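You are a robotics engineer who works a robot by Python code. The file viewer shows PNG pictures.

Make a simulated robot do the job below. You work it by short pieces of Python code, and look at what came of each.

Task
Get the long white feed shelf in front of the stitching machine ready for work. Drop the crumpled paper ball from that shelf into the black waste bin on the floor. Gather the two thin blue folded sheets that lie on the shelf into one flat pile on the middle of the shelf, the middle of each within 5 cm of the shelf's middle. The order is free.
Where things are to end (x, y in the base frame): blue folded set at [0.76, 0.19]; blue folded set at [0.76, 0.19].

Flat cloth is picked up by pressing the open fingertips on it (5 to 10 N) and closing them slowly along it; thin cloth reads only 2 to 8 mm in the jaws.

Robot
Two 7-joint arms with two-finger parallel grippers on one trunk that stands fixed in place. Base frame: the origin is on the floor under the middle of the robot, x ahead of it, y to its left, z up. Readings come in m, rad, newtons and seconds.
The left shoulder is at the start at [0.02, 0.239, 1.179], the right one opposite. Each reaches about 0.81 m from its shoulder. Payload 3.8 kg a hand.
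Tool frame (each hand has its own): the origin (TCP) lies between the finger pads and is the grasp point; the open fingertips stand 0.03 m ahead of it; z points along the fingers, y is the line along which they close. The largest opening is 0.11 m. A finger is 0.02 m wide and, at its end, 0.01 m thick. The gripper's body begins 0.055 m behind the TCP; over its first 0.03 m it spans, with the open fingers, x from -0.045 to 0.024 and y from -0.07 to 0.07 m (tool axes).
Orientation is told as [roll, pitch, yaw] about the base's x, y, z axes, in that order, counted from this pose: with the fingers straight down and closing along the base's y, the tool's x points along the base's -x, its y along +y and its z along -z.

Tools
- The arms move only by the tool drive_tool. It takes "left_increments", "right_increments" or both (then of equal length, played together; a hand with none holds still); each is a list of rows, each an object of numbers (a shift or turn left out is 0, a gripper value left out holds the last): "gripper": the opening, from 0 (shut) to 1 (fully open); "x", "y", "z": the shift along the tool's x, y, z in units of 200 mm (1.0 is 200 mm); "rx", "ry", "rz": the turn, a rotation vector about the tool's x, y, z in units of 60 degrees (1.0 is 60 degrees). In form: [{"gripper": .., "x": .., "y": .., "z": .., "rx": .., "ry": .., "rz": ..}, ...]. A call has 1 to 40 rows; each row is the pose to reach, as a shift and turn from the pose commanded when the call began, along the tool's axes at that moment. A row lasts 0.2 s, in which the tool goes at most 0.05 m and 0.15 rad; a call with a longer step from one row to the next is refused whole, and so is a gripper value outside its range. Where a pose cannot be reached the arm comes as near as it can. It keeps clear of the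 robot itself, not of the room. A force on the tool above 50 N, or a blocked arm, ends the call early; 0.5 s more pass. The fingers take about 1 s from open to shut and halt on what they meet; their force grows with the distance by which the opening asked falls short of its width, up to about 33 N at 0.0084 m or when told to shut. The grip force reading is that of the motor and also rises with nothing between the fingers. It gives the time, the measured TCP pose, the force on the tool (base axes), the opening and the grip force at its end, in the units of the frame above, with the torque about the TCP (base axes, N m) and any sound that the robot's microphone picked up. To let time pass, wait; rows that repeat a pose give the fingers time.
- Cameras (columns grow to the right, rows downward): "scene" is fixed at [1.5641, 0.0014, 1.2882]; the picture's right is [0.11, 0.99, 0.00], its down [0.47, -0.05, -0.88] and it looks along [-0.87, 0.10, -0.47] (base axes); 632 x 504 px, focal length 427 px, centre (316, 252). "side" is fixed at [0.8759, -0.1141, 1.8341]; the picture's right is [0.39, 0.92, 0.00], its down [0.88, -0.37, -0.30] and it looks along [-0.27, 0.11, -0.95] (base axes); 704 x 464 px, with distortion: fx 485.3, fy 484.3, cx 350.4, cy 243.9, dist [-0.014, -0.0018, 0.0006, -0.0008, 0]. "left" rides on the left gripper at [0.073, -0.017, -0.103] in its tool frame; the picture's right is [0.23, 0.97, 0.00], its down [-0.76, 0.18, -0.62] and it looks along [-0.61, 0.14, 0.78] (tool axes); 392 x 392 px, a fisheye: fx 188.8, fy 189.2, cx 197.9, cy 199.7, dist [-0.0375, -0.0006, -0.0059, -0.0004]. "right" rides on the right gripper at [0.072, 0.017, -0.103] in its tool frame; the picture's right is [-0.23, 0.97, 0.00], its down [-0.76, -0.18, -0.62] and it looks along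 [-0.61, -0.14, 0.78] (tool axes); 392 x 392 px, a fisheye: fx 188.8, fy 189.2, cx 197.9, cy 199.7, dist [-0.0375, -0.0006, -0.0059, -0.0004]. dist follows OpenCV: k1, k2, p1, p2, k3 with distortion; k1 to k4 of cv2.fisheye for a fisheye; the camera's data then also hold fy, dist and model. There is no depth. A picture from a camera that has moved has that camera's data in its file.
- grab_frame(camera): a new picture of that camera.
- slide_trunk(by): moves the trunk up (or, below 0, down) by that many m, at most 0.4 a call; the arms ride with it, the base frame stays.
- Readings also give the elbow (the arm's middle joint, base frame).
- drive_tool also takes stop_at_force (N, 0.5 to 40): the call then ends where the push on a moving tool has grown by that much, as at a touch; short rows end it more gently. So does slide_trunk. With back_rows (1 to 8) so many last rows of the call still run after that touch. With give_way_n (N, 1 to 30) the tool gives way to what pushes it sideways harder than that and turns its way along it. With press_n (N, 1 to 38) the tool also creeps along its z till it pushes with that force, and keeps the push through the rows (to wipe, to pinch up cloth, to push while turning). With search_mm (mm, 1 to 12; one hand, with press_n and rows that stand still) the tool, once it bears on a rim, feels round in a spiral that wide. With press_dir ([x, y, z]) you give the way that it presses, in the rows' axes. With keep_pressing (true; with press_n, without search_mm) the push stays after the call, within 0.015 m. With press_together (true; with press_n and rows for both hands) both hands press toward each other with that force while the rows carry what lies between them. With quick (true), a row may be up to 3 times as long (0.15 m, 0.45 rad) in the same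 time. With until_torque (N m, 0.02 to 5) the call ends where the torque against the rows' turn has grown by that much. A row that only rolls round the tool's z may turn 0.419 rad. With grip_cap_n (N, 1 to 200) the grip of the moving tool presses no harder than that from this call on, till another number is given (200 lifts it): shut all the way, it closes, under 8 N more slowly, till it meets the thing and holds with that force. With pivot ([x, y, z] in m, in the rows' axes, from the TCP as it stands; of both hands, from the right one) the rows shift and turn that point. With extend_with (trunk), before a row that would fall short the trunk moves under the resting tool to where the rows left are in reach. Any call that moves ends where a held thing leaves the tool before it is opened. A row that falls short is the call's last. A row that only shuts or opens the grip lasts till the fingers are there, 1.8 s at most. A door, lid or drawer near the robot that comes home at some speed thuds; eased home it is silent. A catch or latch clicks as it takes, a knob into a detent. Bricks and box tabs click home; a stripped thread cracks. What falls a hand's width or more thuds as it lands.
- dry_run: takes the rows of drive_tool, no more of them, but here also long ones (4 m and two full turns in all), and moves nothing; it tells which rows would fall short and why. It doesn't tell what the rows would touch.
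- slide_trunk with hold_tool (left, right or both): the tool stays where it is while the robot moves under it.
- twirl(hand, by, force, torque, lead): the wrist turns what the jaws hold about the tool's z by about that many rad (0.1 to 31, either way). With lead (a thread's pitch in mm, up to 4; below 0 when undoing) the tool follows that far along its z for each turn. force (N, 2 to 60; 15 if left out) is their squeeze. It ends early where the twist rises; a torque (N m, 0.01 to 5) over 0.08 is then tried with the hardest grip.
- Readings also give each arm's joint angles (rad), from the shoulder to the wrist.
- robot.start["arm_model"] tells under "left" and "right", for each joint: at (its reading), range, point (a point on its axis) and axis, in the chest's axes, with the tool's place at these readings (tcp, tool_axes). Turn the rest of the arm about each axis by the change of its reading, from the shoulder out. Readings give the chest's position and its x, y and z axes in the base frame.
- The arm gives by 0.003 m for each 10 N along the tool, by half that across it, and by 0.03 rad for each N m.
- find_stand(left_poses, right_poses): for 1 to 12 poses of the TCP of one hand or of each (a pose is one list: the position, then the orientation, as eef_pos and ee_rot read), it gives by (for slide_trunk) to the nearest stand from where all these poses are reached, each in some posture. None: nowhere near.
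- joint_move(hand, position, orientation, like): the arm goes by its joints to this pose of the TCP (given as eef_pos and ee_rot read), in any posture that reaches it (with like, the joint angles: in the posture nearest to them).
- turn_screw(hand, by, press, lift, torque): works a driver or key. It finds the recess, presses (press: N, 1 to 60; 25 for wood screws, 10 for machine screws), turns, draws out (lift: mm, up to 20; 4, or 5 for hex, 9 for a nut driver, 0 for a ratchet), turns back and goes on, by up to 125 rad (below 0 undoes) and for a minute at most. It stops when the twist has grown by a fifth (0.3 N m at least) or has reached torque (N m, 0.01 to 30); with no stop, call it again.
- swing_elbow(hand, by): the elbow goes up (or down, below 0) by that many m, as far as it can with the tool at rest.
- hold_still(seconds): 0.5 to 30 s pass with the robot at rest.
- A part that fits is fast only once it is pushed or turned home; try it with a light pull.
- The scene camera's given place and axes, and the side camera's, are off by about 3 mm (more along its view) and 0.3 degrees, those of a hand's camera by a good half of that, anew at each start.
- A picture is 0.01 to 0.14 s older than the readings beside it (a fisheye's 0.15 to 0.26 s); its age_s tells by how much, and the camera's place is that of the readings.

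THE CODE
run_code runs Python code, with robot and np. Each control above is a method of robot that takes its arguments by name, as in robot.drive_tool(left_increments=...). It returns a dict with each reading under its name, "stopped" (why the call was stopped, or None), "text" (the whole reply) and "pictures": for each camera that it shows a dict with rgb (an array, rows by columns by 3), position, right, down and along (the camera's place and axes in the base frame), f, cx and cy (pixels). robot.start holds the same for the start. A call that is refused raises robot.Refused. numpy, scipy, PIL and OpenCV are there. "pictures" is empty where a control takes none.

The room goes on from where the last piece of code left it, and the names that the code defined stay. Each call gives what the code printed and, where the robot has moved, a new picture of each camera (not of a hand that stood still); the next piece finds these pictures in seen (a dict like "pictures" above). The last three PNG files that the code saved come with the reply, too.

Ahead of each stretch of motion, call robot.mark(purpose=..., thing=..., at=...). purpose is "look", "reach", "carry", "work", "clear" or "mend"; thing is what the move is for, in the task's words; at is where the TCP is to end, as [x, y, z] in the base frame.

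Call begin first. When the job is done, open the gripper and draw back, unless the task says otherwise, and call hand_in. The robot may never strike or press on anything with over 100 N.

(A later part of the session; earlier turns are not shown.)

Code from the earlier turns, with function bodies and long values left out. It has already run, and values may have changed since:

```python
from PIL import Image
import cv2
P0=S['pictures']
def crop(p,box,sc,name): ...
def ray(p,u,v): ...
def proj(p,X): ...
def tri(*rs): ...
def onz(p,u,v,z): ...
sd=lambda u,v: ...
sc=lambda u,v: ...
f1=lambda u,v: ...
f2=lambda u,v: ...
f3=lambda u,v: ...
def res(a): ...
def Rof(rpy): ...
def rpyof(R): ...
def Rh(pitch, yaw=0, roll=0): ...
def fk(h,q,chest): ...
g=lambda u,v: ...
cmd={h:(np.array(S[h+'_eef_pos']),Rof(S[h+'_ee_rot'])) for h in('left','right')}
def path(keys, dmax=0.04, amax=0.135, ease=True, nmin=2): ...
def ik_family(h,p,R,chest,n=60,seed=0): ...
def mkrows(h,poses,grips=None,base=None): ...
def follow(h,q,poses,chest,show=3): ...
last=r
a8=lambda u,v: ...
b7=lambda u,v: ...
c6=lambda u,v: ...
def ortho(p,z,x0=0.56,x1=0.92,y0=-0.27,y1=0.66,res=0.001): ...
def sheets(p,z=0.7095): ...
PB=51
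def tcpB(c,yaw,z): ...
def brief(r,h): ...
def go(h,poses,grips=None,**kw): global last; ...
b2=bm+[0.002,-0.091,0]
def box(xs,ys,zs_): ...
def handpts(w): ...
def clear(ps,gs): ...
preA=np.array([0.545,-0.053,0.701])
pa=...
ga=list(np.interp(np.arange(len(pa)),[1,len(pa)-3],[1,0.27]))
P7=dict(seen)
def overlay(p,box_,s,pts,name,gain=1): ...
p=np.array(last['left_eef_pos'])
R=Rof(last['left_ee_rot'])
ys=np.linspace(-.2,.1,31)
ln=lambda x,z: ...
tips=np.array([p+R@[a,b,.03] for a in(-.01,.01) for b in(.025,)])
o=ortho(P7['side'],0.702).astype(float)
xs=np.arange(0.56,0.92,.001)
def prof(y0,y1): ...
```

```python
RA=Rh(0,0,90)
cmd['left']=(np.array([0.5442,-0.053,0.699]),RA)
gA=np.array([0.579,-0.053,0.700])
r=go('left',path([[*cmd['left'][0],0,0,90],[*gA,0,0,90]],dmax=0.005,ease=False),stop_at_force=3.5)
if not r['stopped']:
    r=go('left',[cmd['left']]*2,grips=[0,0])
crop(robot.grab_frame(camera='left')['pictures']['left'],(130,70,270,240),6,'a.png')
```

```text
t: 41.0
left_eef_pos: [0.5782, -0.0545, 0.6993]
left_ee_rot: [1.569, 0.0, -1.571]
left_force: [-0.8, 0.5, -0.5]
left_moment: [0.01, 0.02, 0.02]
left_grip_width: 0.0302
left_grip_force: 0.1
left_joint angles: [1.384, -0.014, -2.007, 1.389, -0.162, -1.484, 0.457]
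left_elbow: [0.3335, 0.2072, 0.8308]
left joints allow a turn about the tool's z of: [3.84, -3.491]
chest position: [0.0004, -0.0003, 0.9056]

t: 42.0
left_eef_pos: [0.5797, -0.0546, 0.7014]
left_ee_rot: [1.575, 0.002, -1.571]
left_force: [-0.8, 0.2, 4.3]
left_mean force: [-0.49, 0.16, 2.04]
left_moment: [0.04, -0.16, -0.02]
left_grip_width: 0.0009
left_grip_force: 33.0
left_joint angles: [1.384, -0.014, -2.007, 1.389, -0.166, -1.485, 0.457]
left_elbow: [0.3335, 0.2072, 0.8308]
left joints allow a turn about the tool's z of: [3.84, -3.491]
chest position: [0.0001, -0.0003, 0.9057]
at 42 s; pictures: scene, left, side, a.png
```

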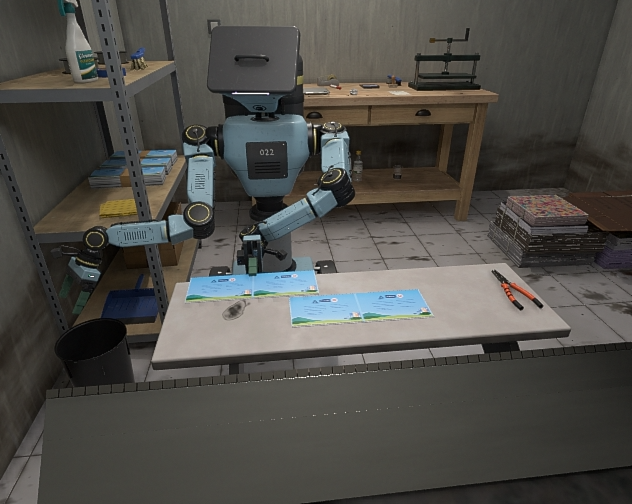

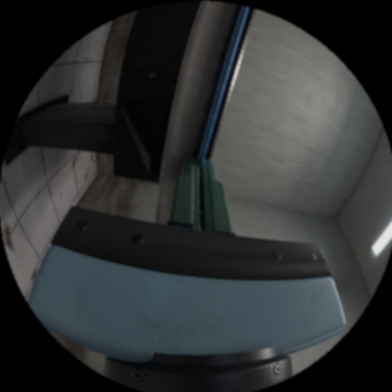

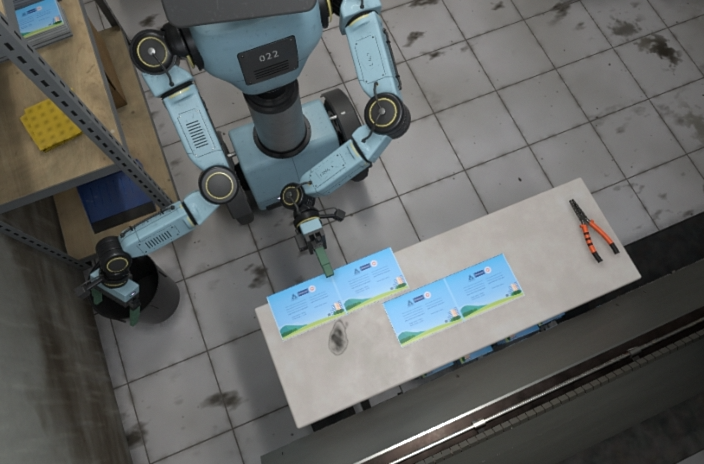

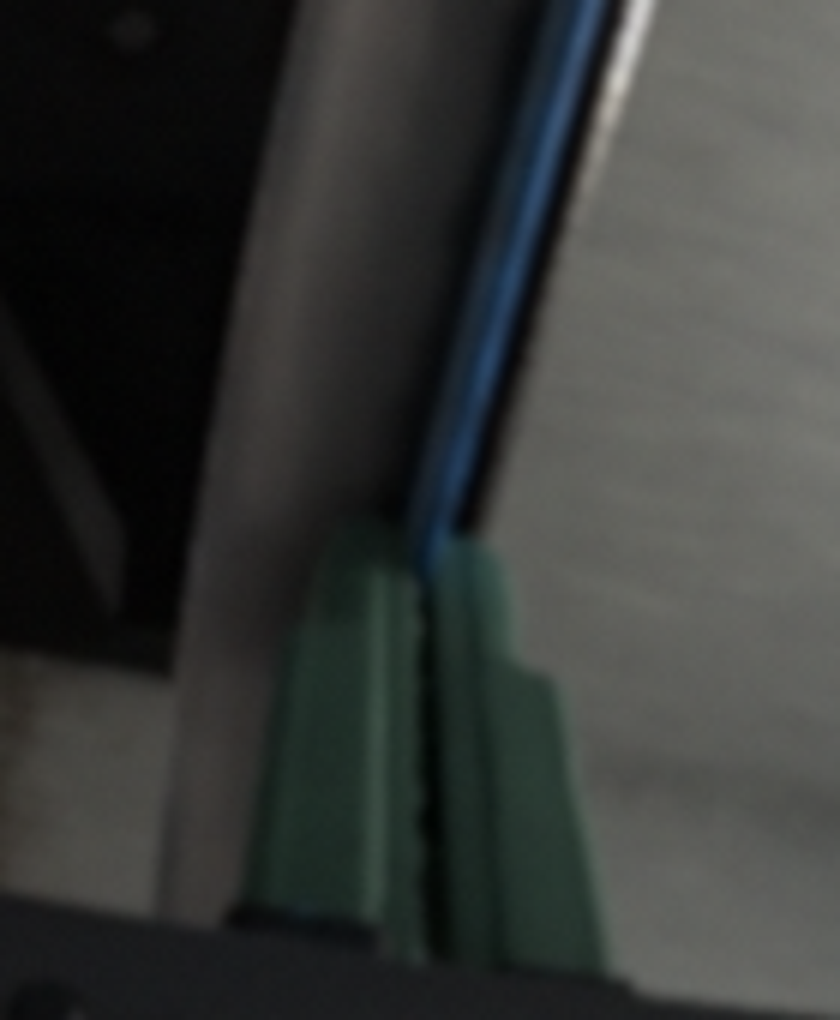

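```python
P8=dict(seen)
sheets(P8['side'],0.702)
TH=22;Lf=0.1265
far=np.array([0.8256,0.1925,0.7055]);RP=Rh(TH,0,90)
pP=far-Lf*RP[:,2];hov=pP+[0,0,0.014]
pc=path([[*gA,0,0,90],[0.578,-0.053,0.722,0,0,90],[0.60,0.0,0.775,6,0,90],[0.675,0.14,0.79,17,0,90],[*hov,TH,0,90]],dmax=0.016)
print(len(pc),clear(pc,[0.01]*len(pc)),np.array([(p+Lf*R[:,2])[2] for p,R in pc]))
t1=robot.dry_run(left_increments=mkrows('left',pc))['text'];print(t1)
if t1=='every row is in reach' and clear(pc,[0.01]*len(pc))[2:].min()>0.01:
    robot.mark(purpose='carry',thing='right blue folded sheet',at=pP.tolist())
    r=go('left',pc);print(hov)
```

```text
centre 0.7671 0.1943 size 323 112 ang 0.30
  centre 0.6470 -0.0525 size 112 323 ang 90.00
22 [0.    0.01  0.023 0.033 0.041 0.049 0.055 0.053 0.049 0.045 0.041 0.037 0.035 0.033 0.033 0.034 0.036 0.036 0.033 0.028 0.022 0.02 ] [0.708 0.724 0.737 0.747 0.754 0.759 0.762 0.762 0.762 0.762 0.761 0.761 0.76  0.759 0.758 0.756 0.754 0.75  0.743 0.734 0.724 0.72 ]
every row is in reach
t: 46.8
left_eef_pos: [0.7088, 0.192, 0.7651]
left_ee_rot: [1.192, -0.001, -1.572]
left_force: [-0.2, -0.3, -0.8]
left_moment: [-0.01, 0.03, -0.01]
left_grip_width: 0.0009
left_grip_force: 33.0
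left_joint angles: [1.662, 0.525, -1.944, 1.365, 0.386, -0.756, 0.045]
left_elbow: [0.312, 0.3772, 0.921]
left joints allow a turn about the tool's z of: [3.665, -4.712]
chest position: [0.001, 0.0005, 0.9054]

[0.708 0.193 0.767]
at 47 s; pictures: scene, left, side
```

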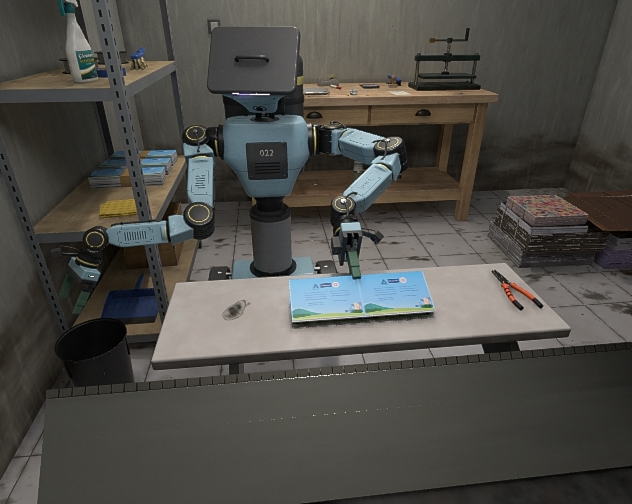

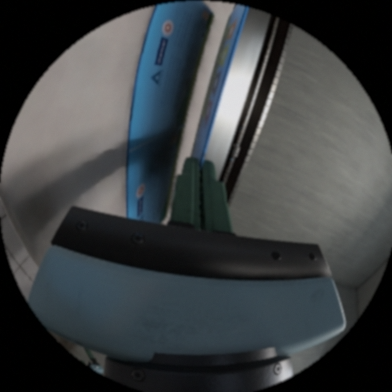

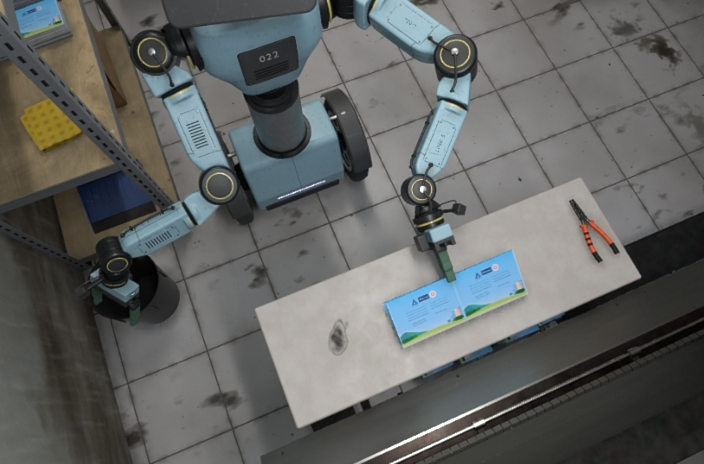

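```python
P9=dict(seen)
def two(c,box_,s,name,A,B):
    ims=[np.array(Image.fromarray(P[c]['rgb'].astype(np.uint8)).crop(box_).resize(((box_[2]-box_[0])*s,(box_[3]-box_[1])*s),Image.BICUBIC)) for P in (A,B)]
    Image.fromarray(np.vstack(ims)).save(name)
two('side',(375,245,535,355),5,'a.png',P7,P9)
two('scene',(280,262,445,337),7,'b.png',P7,P9)
```

```text
at 47 s; pictures: a.png, b.png
```

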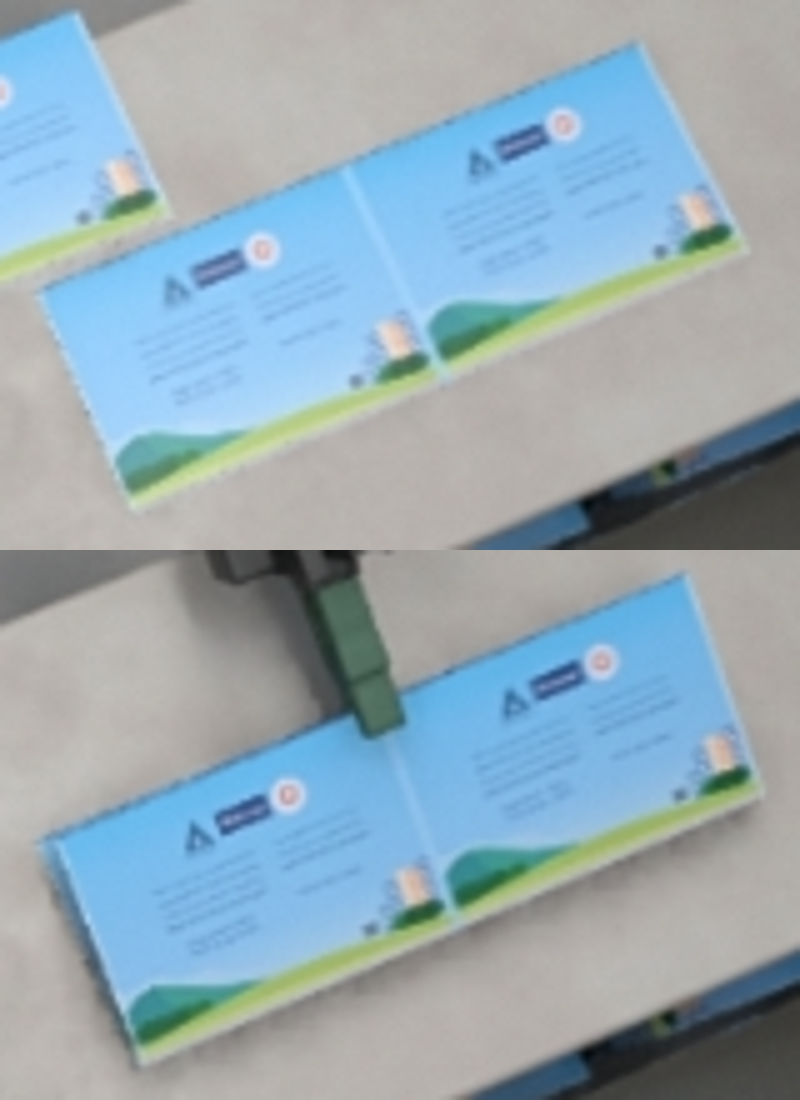

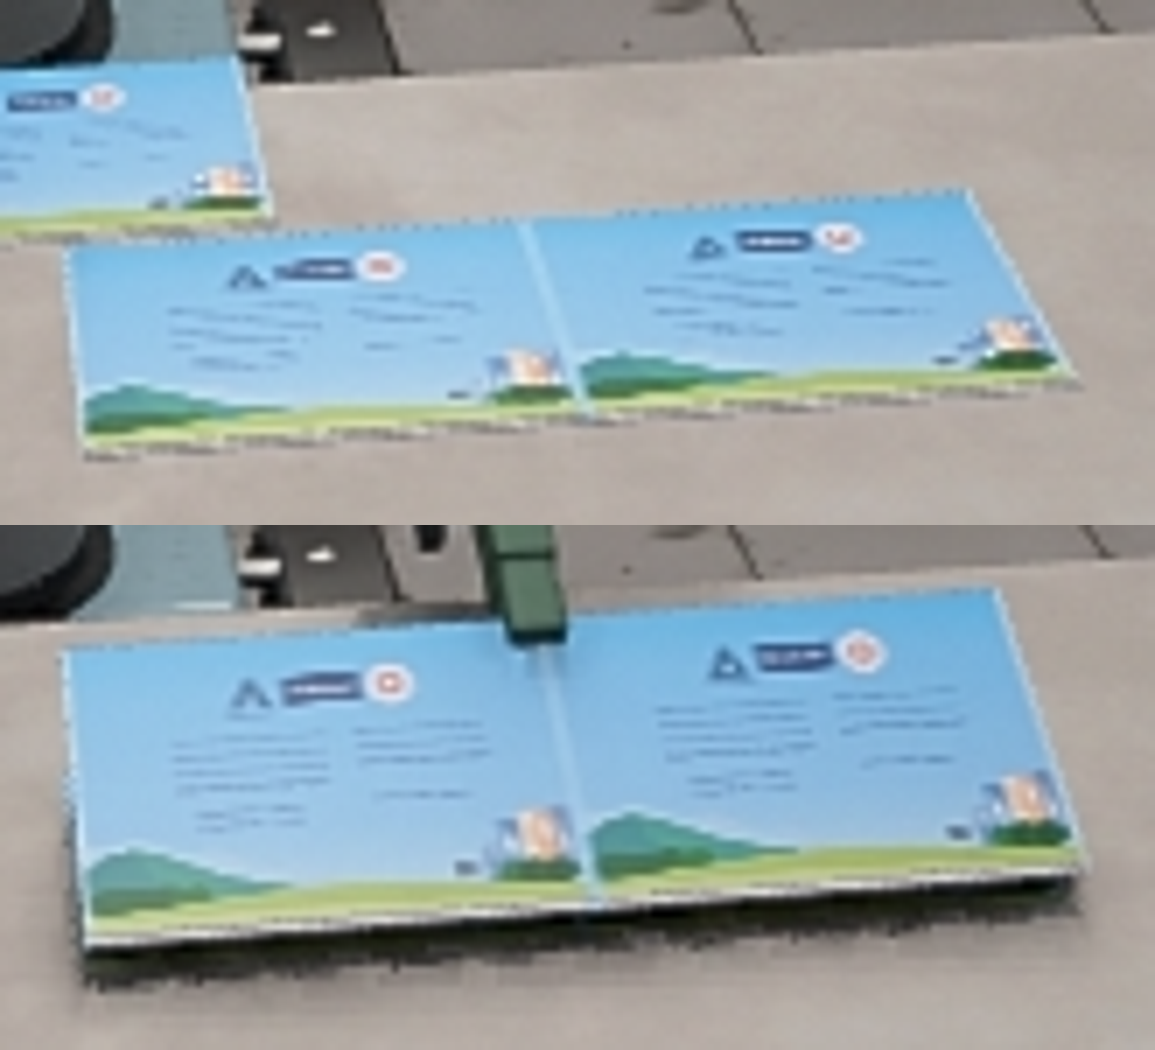

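```python
s5=lambda u,v:(375+(u+.5)/5-.5,245+(v%550+.5)/5-.5)
s7=lambda u,v:(280+(u+.5)/7-.5,262+(v%525+.5)/7-.5)
for k,(a,b) in {'B FR':((134,511),(83,447)),'A FR':((141,1066),(86,938)),'B FL':((749,252),(1072,374)),'A FL':((765,797),(1085,862)),'B NR':((39,291),(63,251)),'A NR':((57,838),(61,650)),'B NL':((640,42),(969,189)),'A NL':((686,571),(1000,586))}.items():
    print(k,*tri(ray(P9['side'],*s5(*a)),ray(P9['scene'],*s7(*b))))
w=0.022;dep=0.0135
con=np.array([0,-w/2,0.03-dep])   # where the sheet's near edge rests on the lower pad
fb=np.array([far[0],far[1],0.7035])
c0=pP+RP@con;Lc=np.linalg.norm(c0-fb);a0=np.degrees(np.arcsin((c0-fb)[2]/Lc));TE=48
zend=0.7035+0.004+dep*np.sin(np.radians(TE))+0.01*np.cos(np.radians(TE));a1=np.degrees(np.arcsin((zend-.7035)/Lc))
print(c0,Lc,a0,a1)
rel=[]
for t in np.linspace(0,1,8)[1:]:
    a=np.radians(a0+(a1-a0)*t);R=Rh(TH+(TE-TH)*t,0,90)
    rel.append((fb+Lc*np.array([-np.cos(a),0,np.sin(a)])-R@con,R))
pe,RE=rel[-1]
out=[(pe+[-d,0,0],RE) for d in (0.004,0.008,0.012,0.016,0.021,0.028,0.036)]
print(pe,[round(float((p+handpts(w)@R.T)[:,2].min()),4) for p,R in [(pP,RP)]+rel+out])
print(robot.dry_run(left_increments=mkrows('left',[(pP,RP)]+rel+out))['text'])
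```

```text
B FR [0.824 0.032 0.71 ] [0.0011, 0.0011]
A FR [0.828 0.033 0.725] [0.0005, 0.0005]
B FL [0.827 0.348 0.713] [0.0015, 0.0015]
A FL [0.828 0.349 0.729] [0.0015, 0.0015]
B NR [0.715 0.033 0.708] [0.0017, 0.0017]
A NR [0.725 0.033 0.765] [0.0017, 0.0017]
B NL [0.715 0.35  0.711] [0.0009, 0.0009]
A NL [0.723 0.352 0.767] [0.0005, 0.0005]
[0.719 0.193 0.737] 0.11112619318370473 17.279245509205666 10.747929740821563
[0.714 0.193 0.744] [0.7086, 0.7126, 0.7168, 0.7155, 0.7134, 0.7114, 0.7094, 0.7075, 0.7075, 0.7075, 0.7075, 0.7075, 0.7075, 0.7075, 0.7075]
every row is in reach
at 47 s; pictures: scene, side
```

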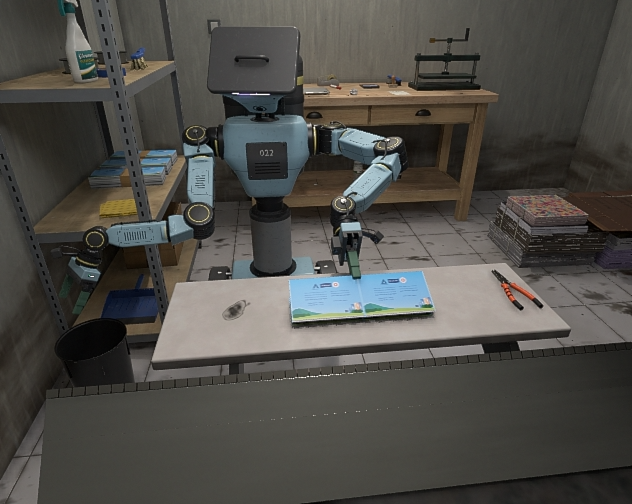

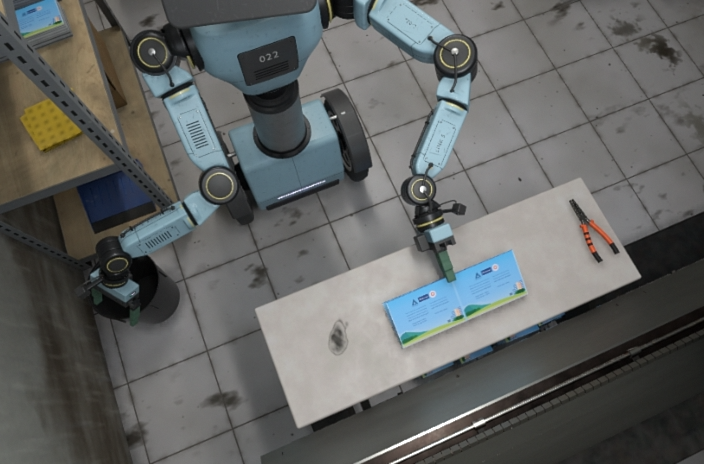

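```python
off=np.array([-0.0025,-0.0005,0.0015])
robot.mark(purpose='carry',thing='right blue folded sheet',at=(pe+off).tolist())
r=go('left',path([[*hov,TH,0,90],[*(pP+off),TH,0,90]],dmax=0.0035,ease=False),stop_at_force=3)
r=go('left',[cmd['left']],grips=[0.2])
if r['left_grip_width']>0.017:
    r=go('left',[(p+off,R) for p,R in rel]);print(pe+off)
```

```text
t: 48.1
left_eef_pos: [0.7073, 0.1912, 0.7525]
left_ee_rot: [1.192, -0.001, -1.57]
left_force: [-0.1, -0.1, -0.3]
left_moment: [0.02, 0.04, 0.03]
left_grip_width: 0.0009
left_grip_force: 32.7
left_joint angles: [1.635, 0.525, -1.937, 1.367, 0.349, -0.763, 0.068]
left_elbow: [0.3107, 0.3769, 0.9139]
left joints allow a turn about the tool's z of: [3.665, -4.712]
chest position: [0.001, 0.0005, 0.9054]

t: 48.7
left_eef_pos: [0.7074, 0.1912, 0.7528]
left_ee_rot: [1.183, 0.001, -1.571]
left_force: [-0.1, 0.7, -0.2]
left_mean force: [-0.08, 0.05, -0.03]
left_moment: [0.02, -0.03, 0.02]
left_grip_width: 0.0219
left_grip_force: 0.0
left_joint angles: [1.641, 0.524, -1.941, 1.363, 0.368, -0.761, 0.056]
left_elbow: [0.3135, 0.3743, 0.916]
left joints allow a turn about the tool's z of: [3.665, -4.712]
chest position: [0.0009, 0.0005, 0.9054]

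t: 50.6
left_eef_pos: [0.7118, 0.1907, 0.7436]
left_ee_rot: [0.73, -0.002, -1.571]
left_force: [-0.5, -0.4, -0.5]
left_moment: [0.01, 0.0, 0.02]
left_grip_width: 0.0219
left_grip_force: 0.4
left_joint angles: [1.728, 0.377, -1.979, 1.038, 1.328, -0.794, -0.693]
left_elbow: [0.3267, 0.3315, 0.943]
left joints allow a turn about the tool's z of: [2.269, -3.84]
chest position: [-0.0003, -0.0002, 0.9058]

[0.711 0.192 0.745]
at 51 s; pictures: scene, left, side
```

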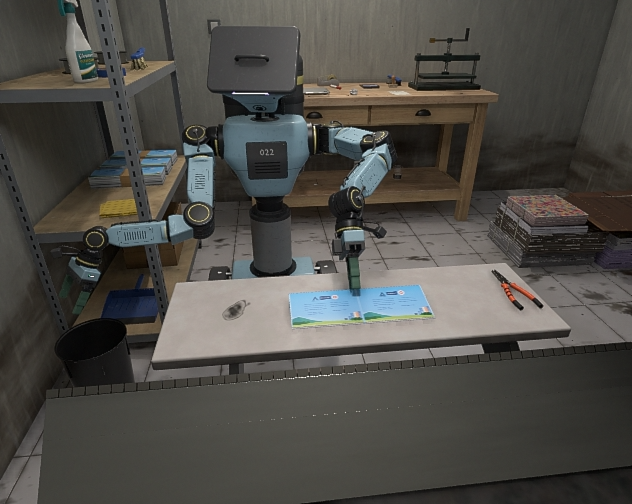

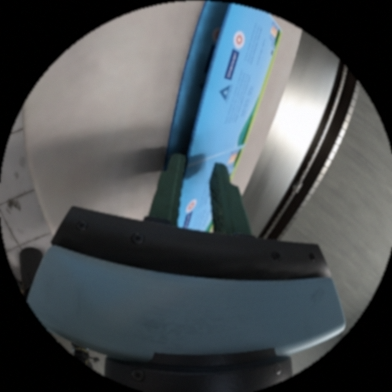

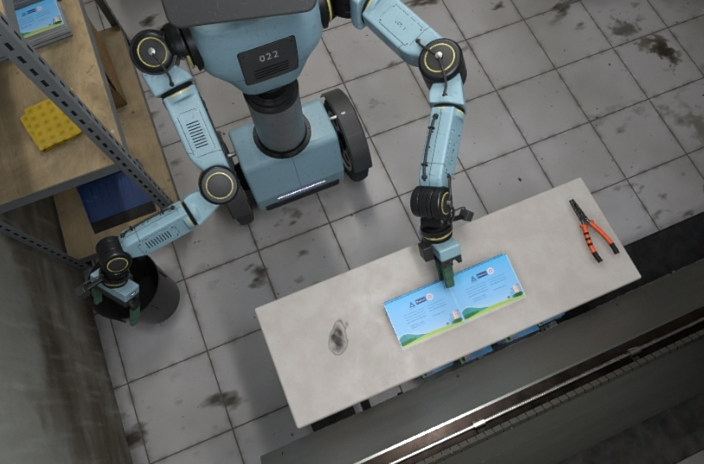

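```python
P10=dict(seen)
p0=cmd['left'][0]
out=[(p0+[-d,0,0],RE) for d in (0.002,0.004,0.006,0.008,0.010,0.012,0.015,0.019,0.024,0.030)]
robot.mark(purpose='clear',thing='right blue folded sheet',at=out[-1][0].tolist())
r=go('left',out)
P11={c:robot.grab_frame(camera=c)['pictures'][c] for c in('side','scene')}
sheets(P11['side'],0.706)
two('side',(375,245,535,355),5,'a.png',P7,P11)
two('scene',(280,262,445,337),7,'b.png',P7,P11)
```

```text
t: 52.9
left_eef_pos: [0.6812, 0.1911, 0.7451]
left_ee_rot: [0.732, -0.002, -1.57]
left_force: [-1.0, -0.3, -0.6]
left_moment: [0.0, -0.01, -0.02]
left_grip_width: 0.0219
left_grip_force: 0.1
left_joint angles: [1.791, 0.456, -2.033, 1.253, 1.239, -0.808, -0.525]
left_elbow: [0.3158, 0.3583, 0.957]
left joints allow a turn about the tool's z of: [2.443, -4.712]
chest position: [-0.0004, -0.0004, 0.9059]

  centre 0.7715 0.1935 size 119 323 ang 90.00
at 53 s; pictures: scene, left, side, a.png, b.png
```

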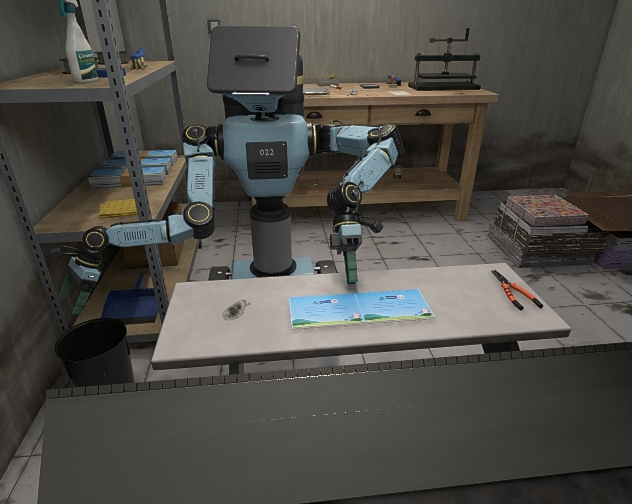

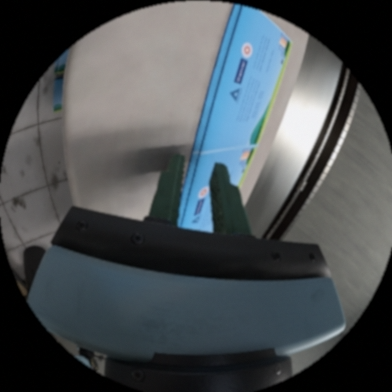

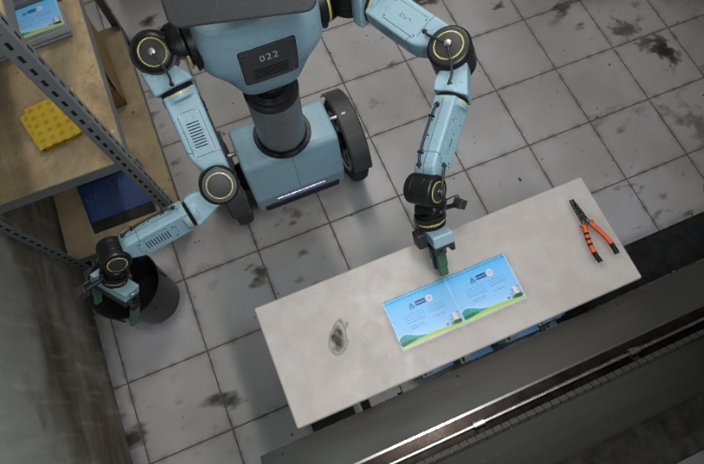

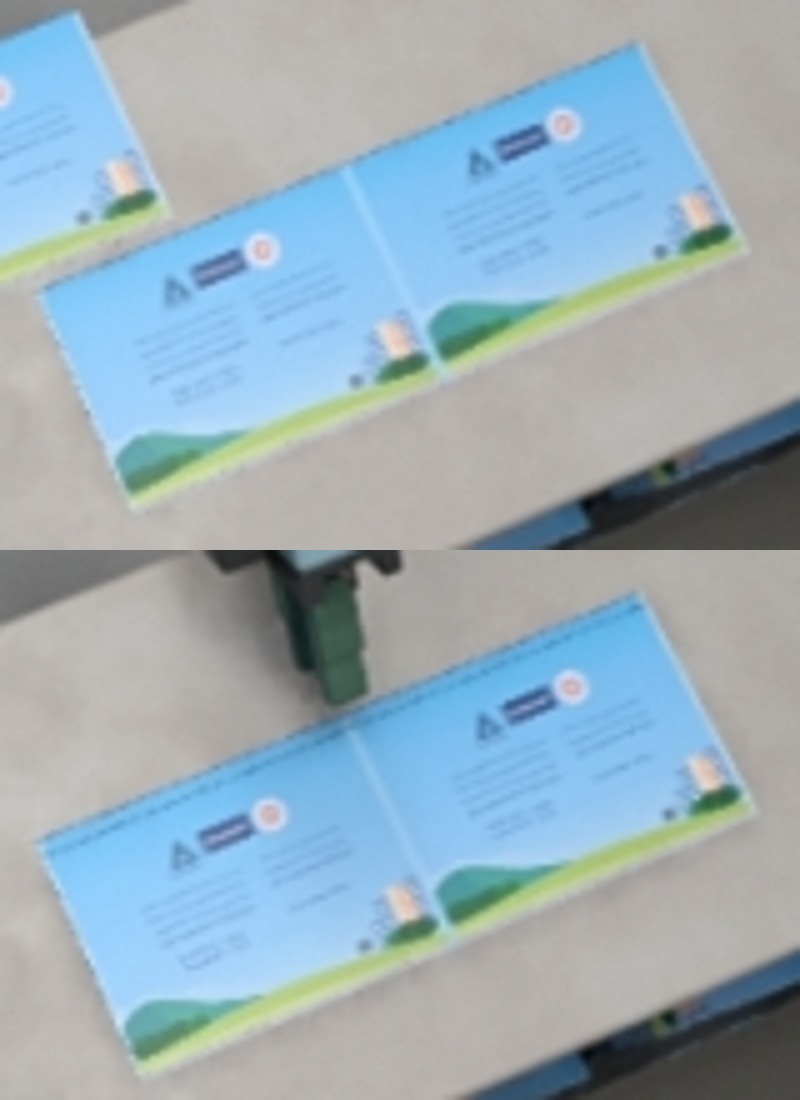

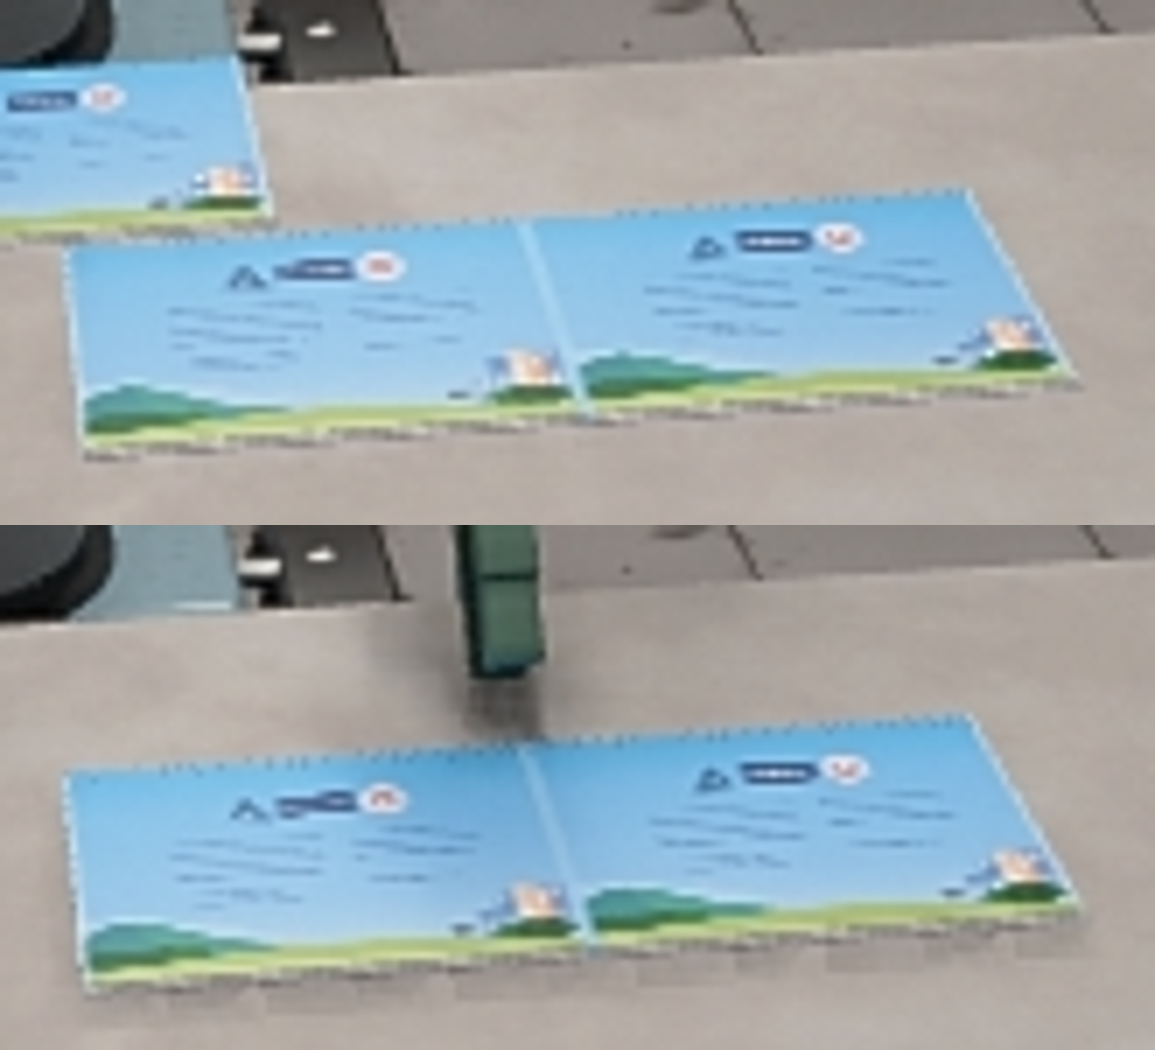

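```python
p0=cmd['left'][0];end=np.array([0.55,0.22,0.86])
pb=path([[*p0,TE,0,90],[*end,TE,0,90]],dmax=0.025)
gb=list(np.interp(np.arange(len(pb)),[1,len(pb)-1],[0.2,1]))
t1=robot.dry_run(left_increments=mkrows('left',pb))['text'];print(t1,clear(pb,gb))
if t1=='every row is in reach':
    robot.mark(purpose='clear',thing='pile of blue folded sheets',at=end.tolist())
    r=go('left',pb,grips=gb)
F=robot.grab_frame(camera='side')['pictures']['side'];sheets(F,0.706)
Image.fromarray(np.vstack([ortho(P0['side'],.706),ortho(F,.706)])).resize((1395,1080)).save('a.png')
G=robot.grab_frame(camera='right')['pictures']['right'];overlay(G,(220,120,350,250),6,[],'b.png',3)
```

```text
every row is in reach [0.013 0.027 0.038 0.048 0.058 0.07  0.087 0.106 0.116]
t: 55.0
left_eef_pos: [0.5482, 0.2182, 0.8598]
left_ee_rot: [0.731, 0.001, -1.572]
left_force: [0.2, 1.2, -0.7]
left_moment: [0.0, 0.02, -0.02]
left_grip_width: 0.1094
left_grip_force: 0.0
left_joint angles: [2.131, 0.796, -1.993, 1.883, 1.258, -1.1, -0.38]
left_elbow: [0.236, 0.4505, 1.0237]
left joints allow a turn about the tool's z of: [2.618, -3.491]
chest position: [-0.0004, -0.0001, 0.9048]

  centre 0.7715 0.1935 size 119 323 ang 90.00
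at 55 s; pictures: scene, left, side, a.png, b.png
```

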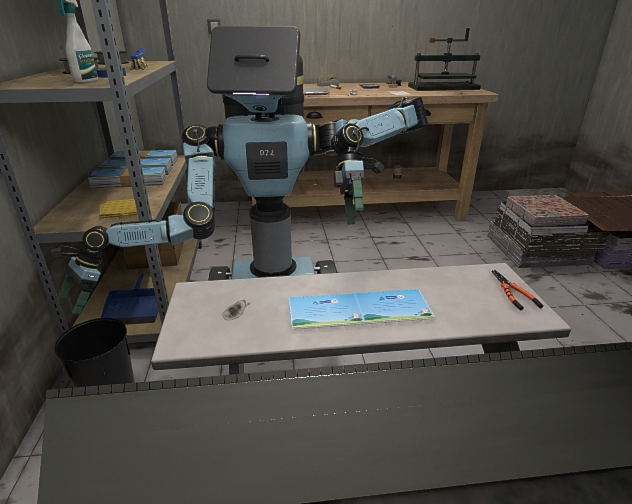

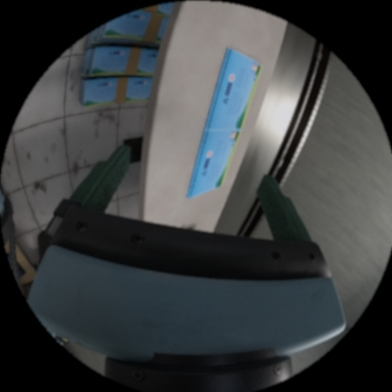

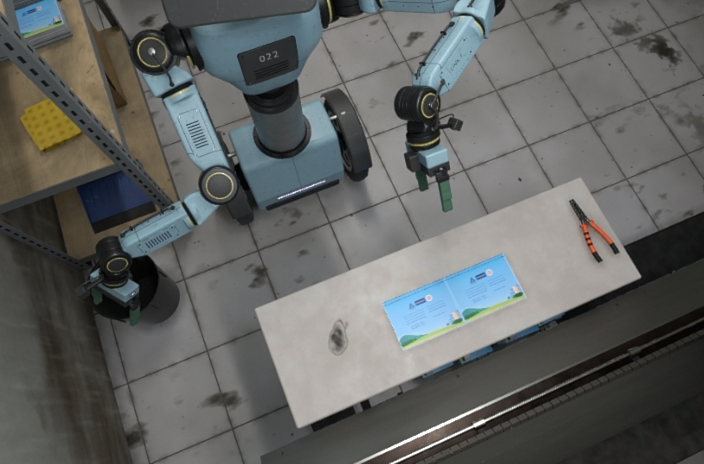

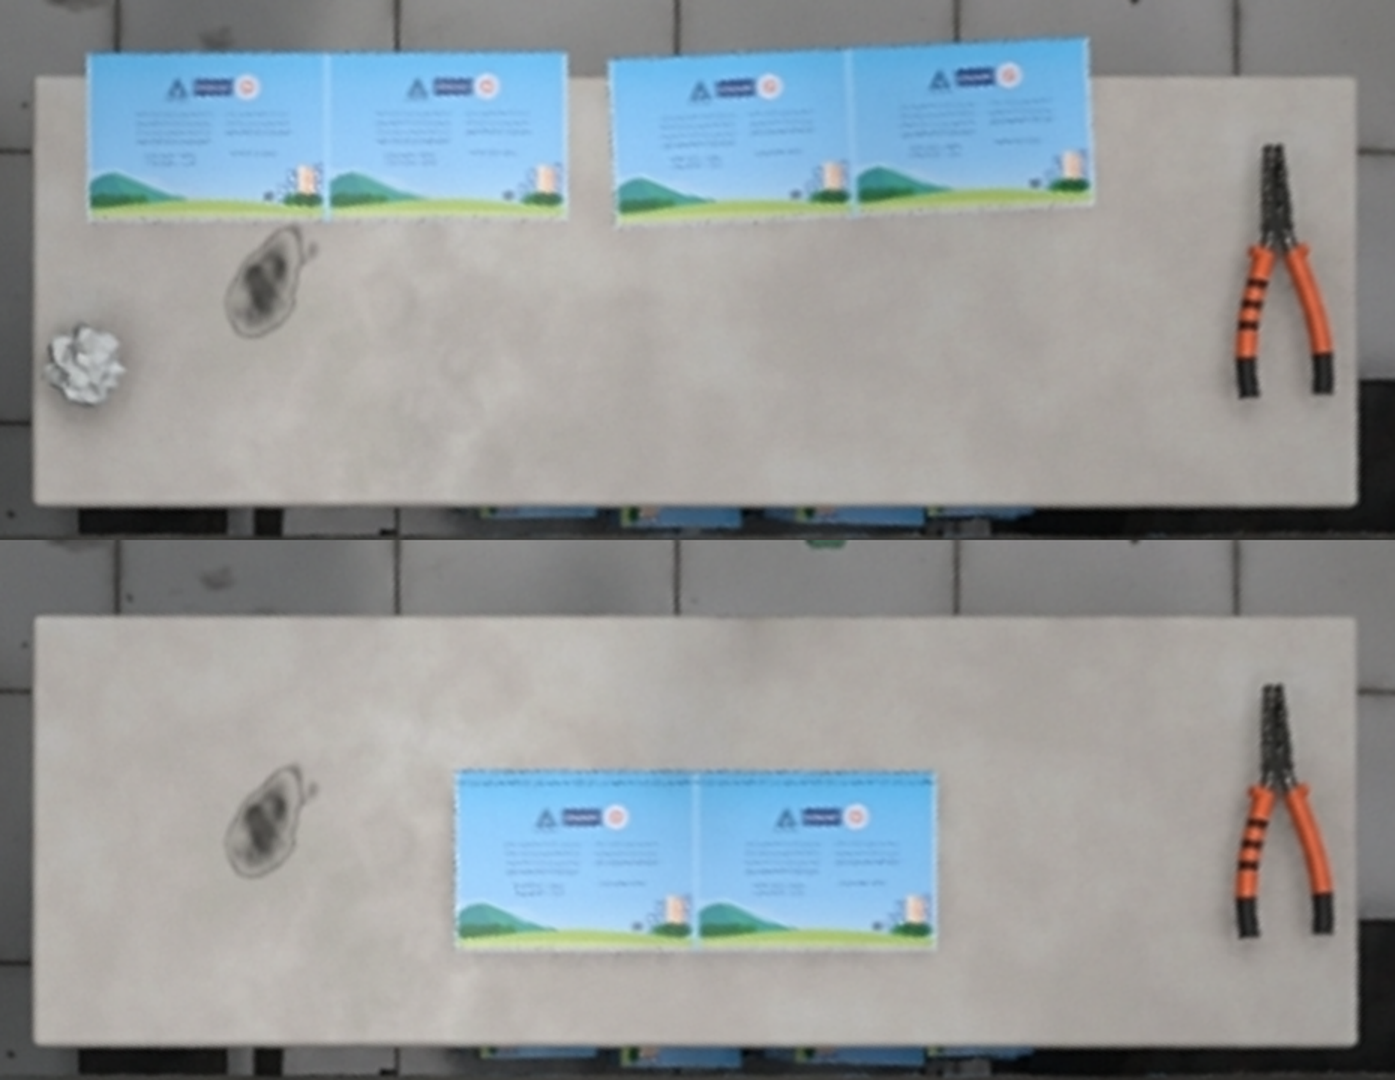

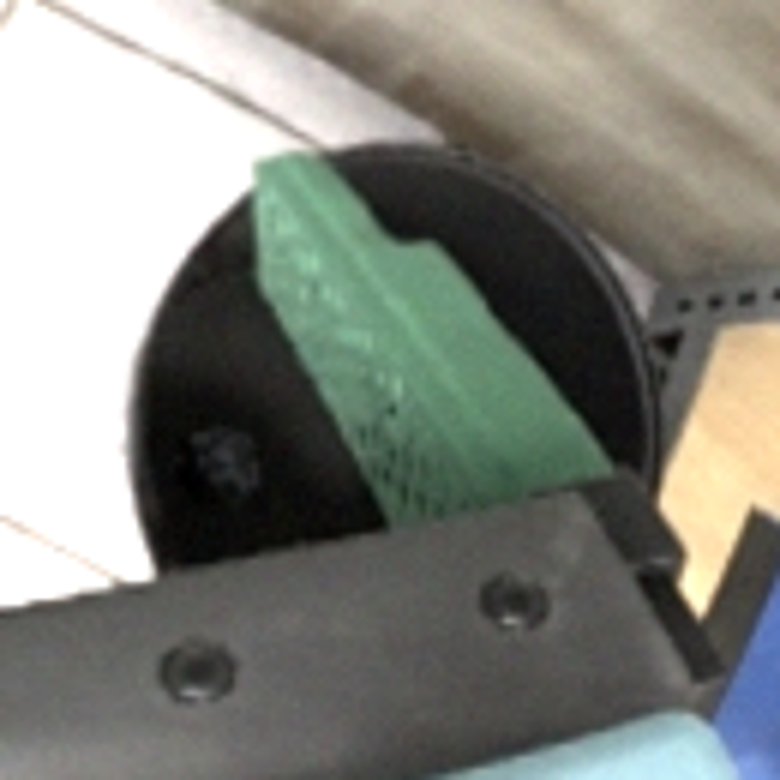

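Request:
hand_in()

```text
Handed in.
```

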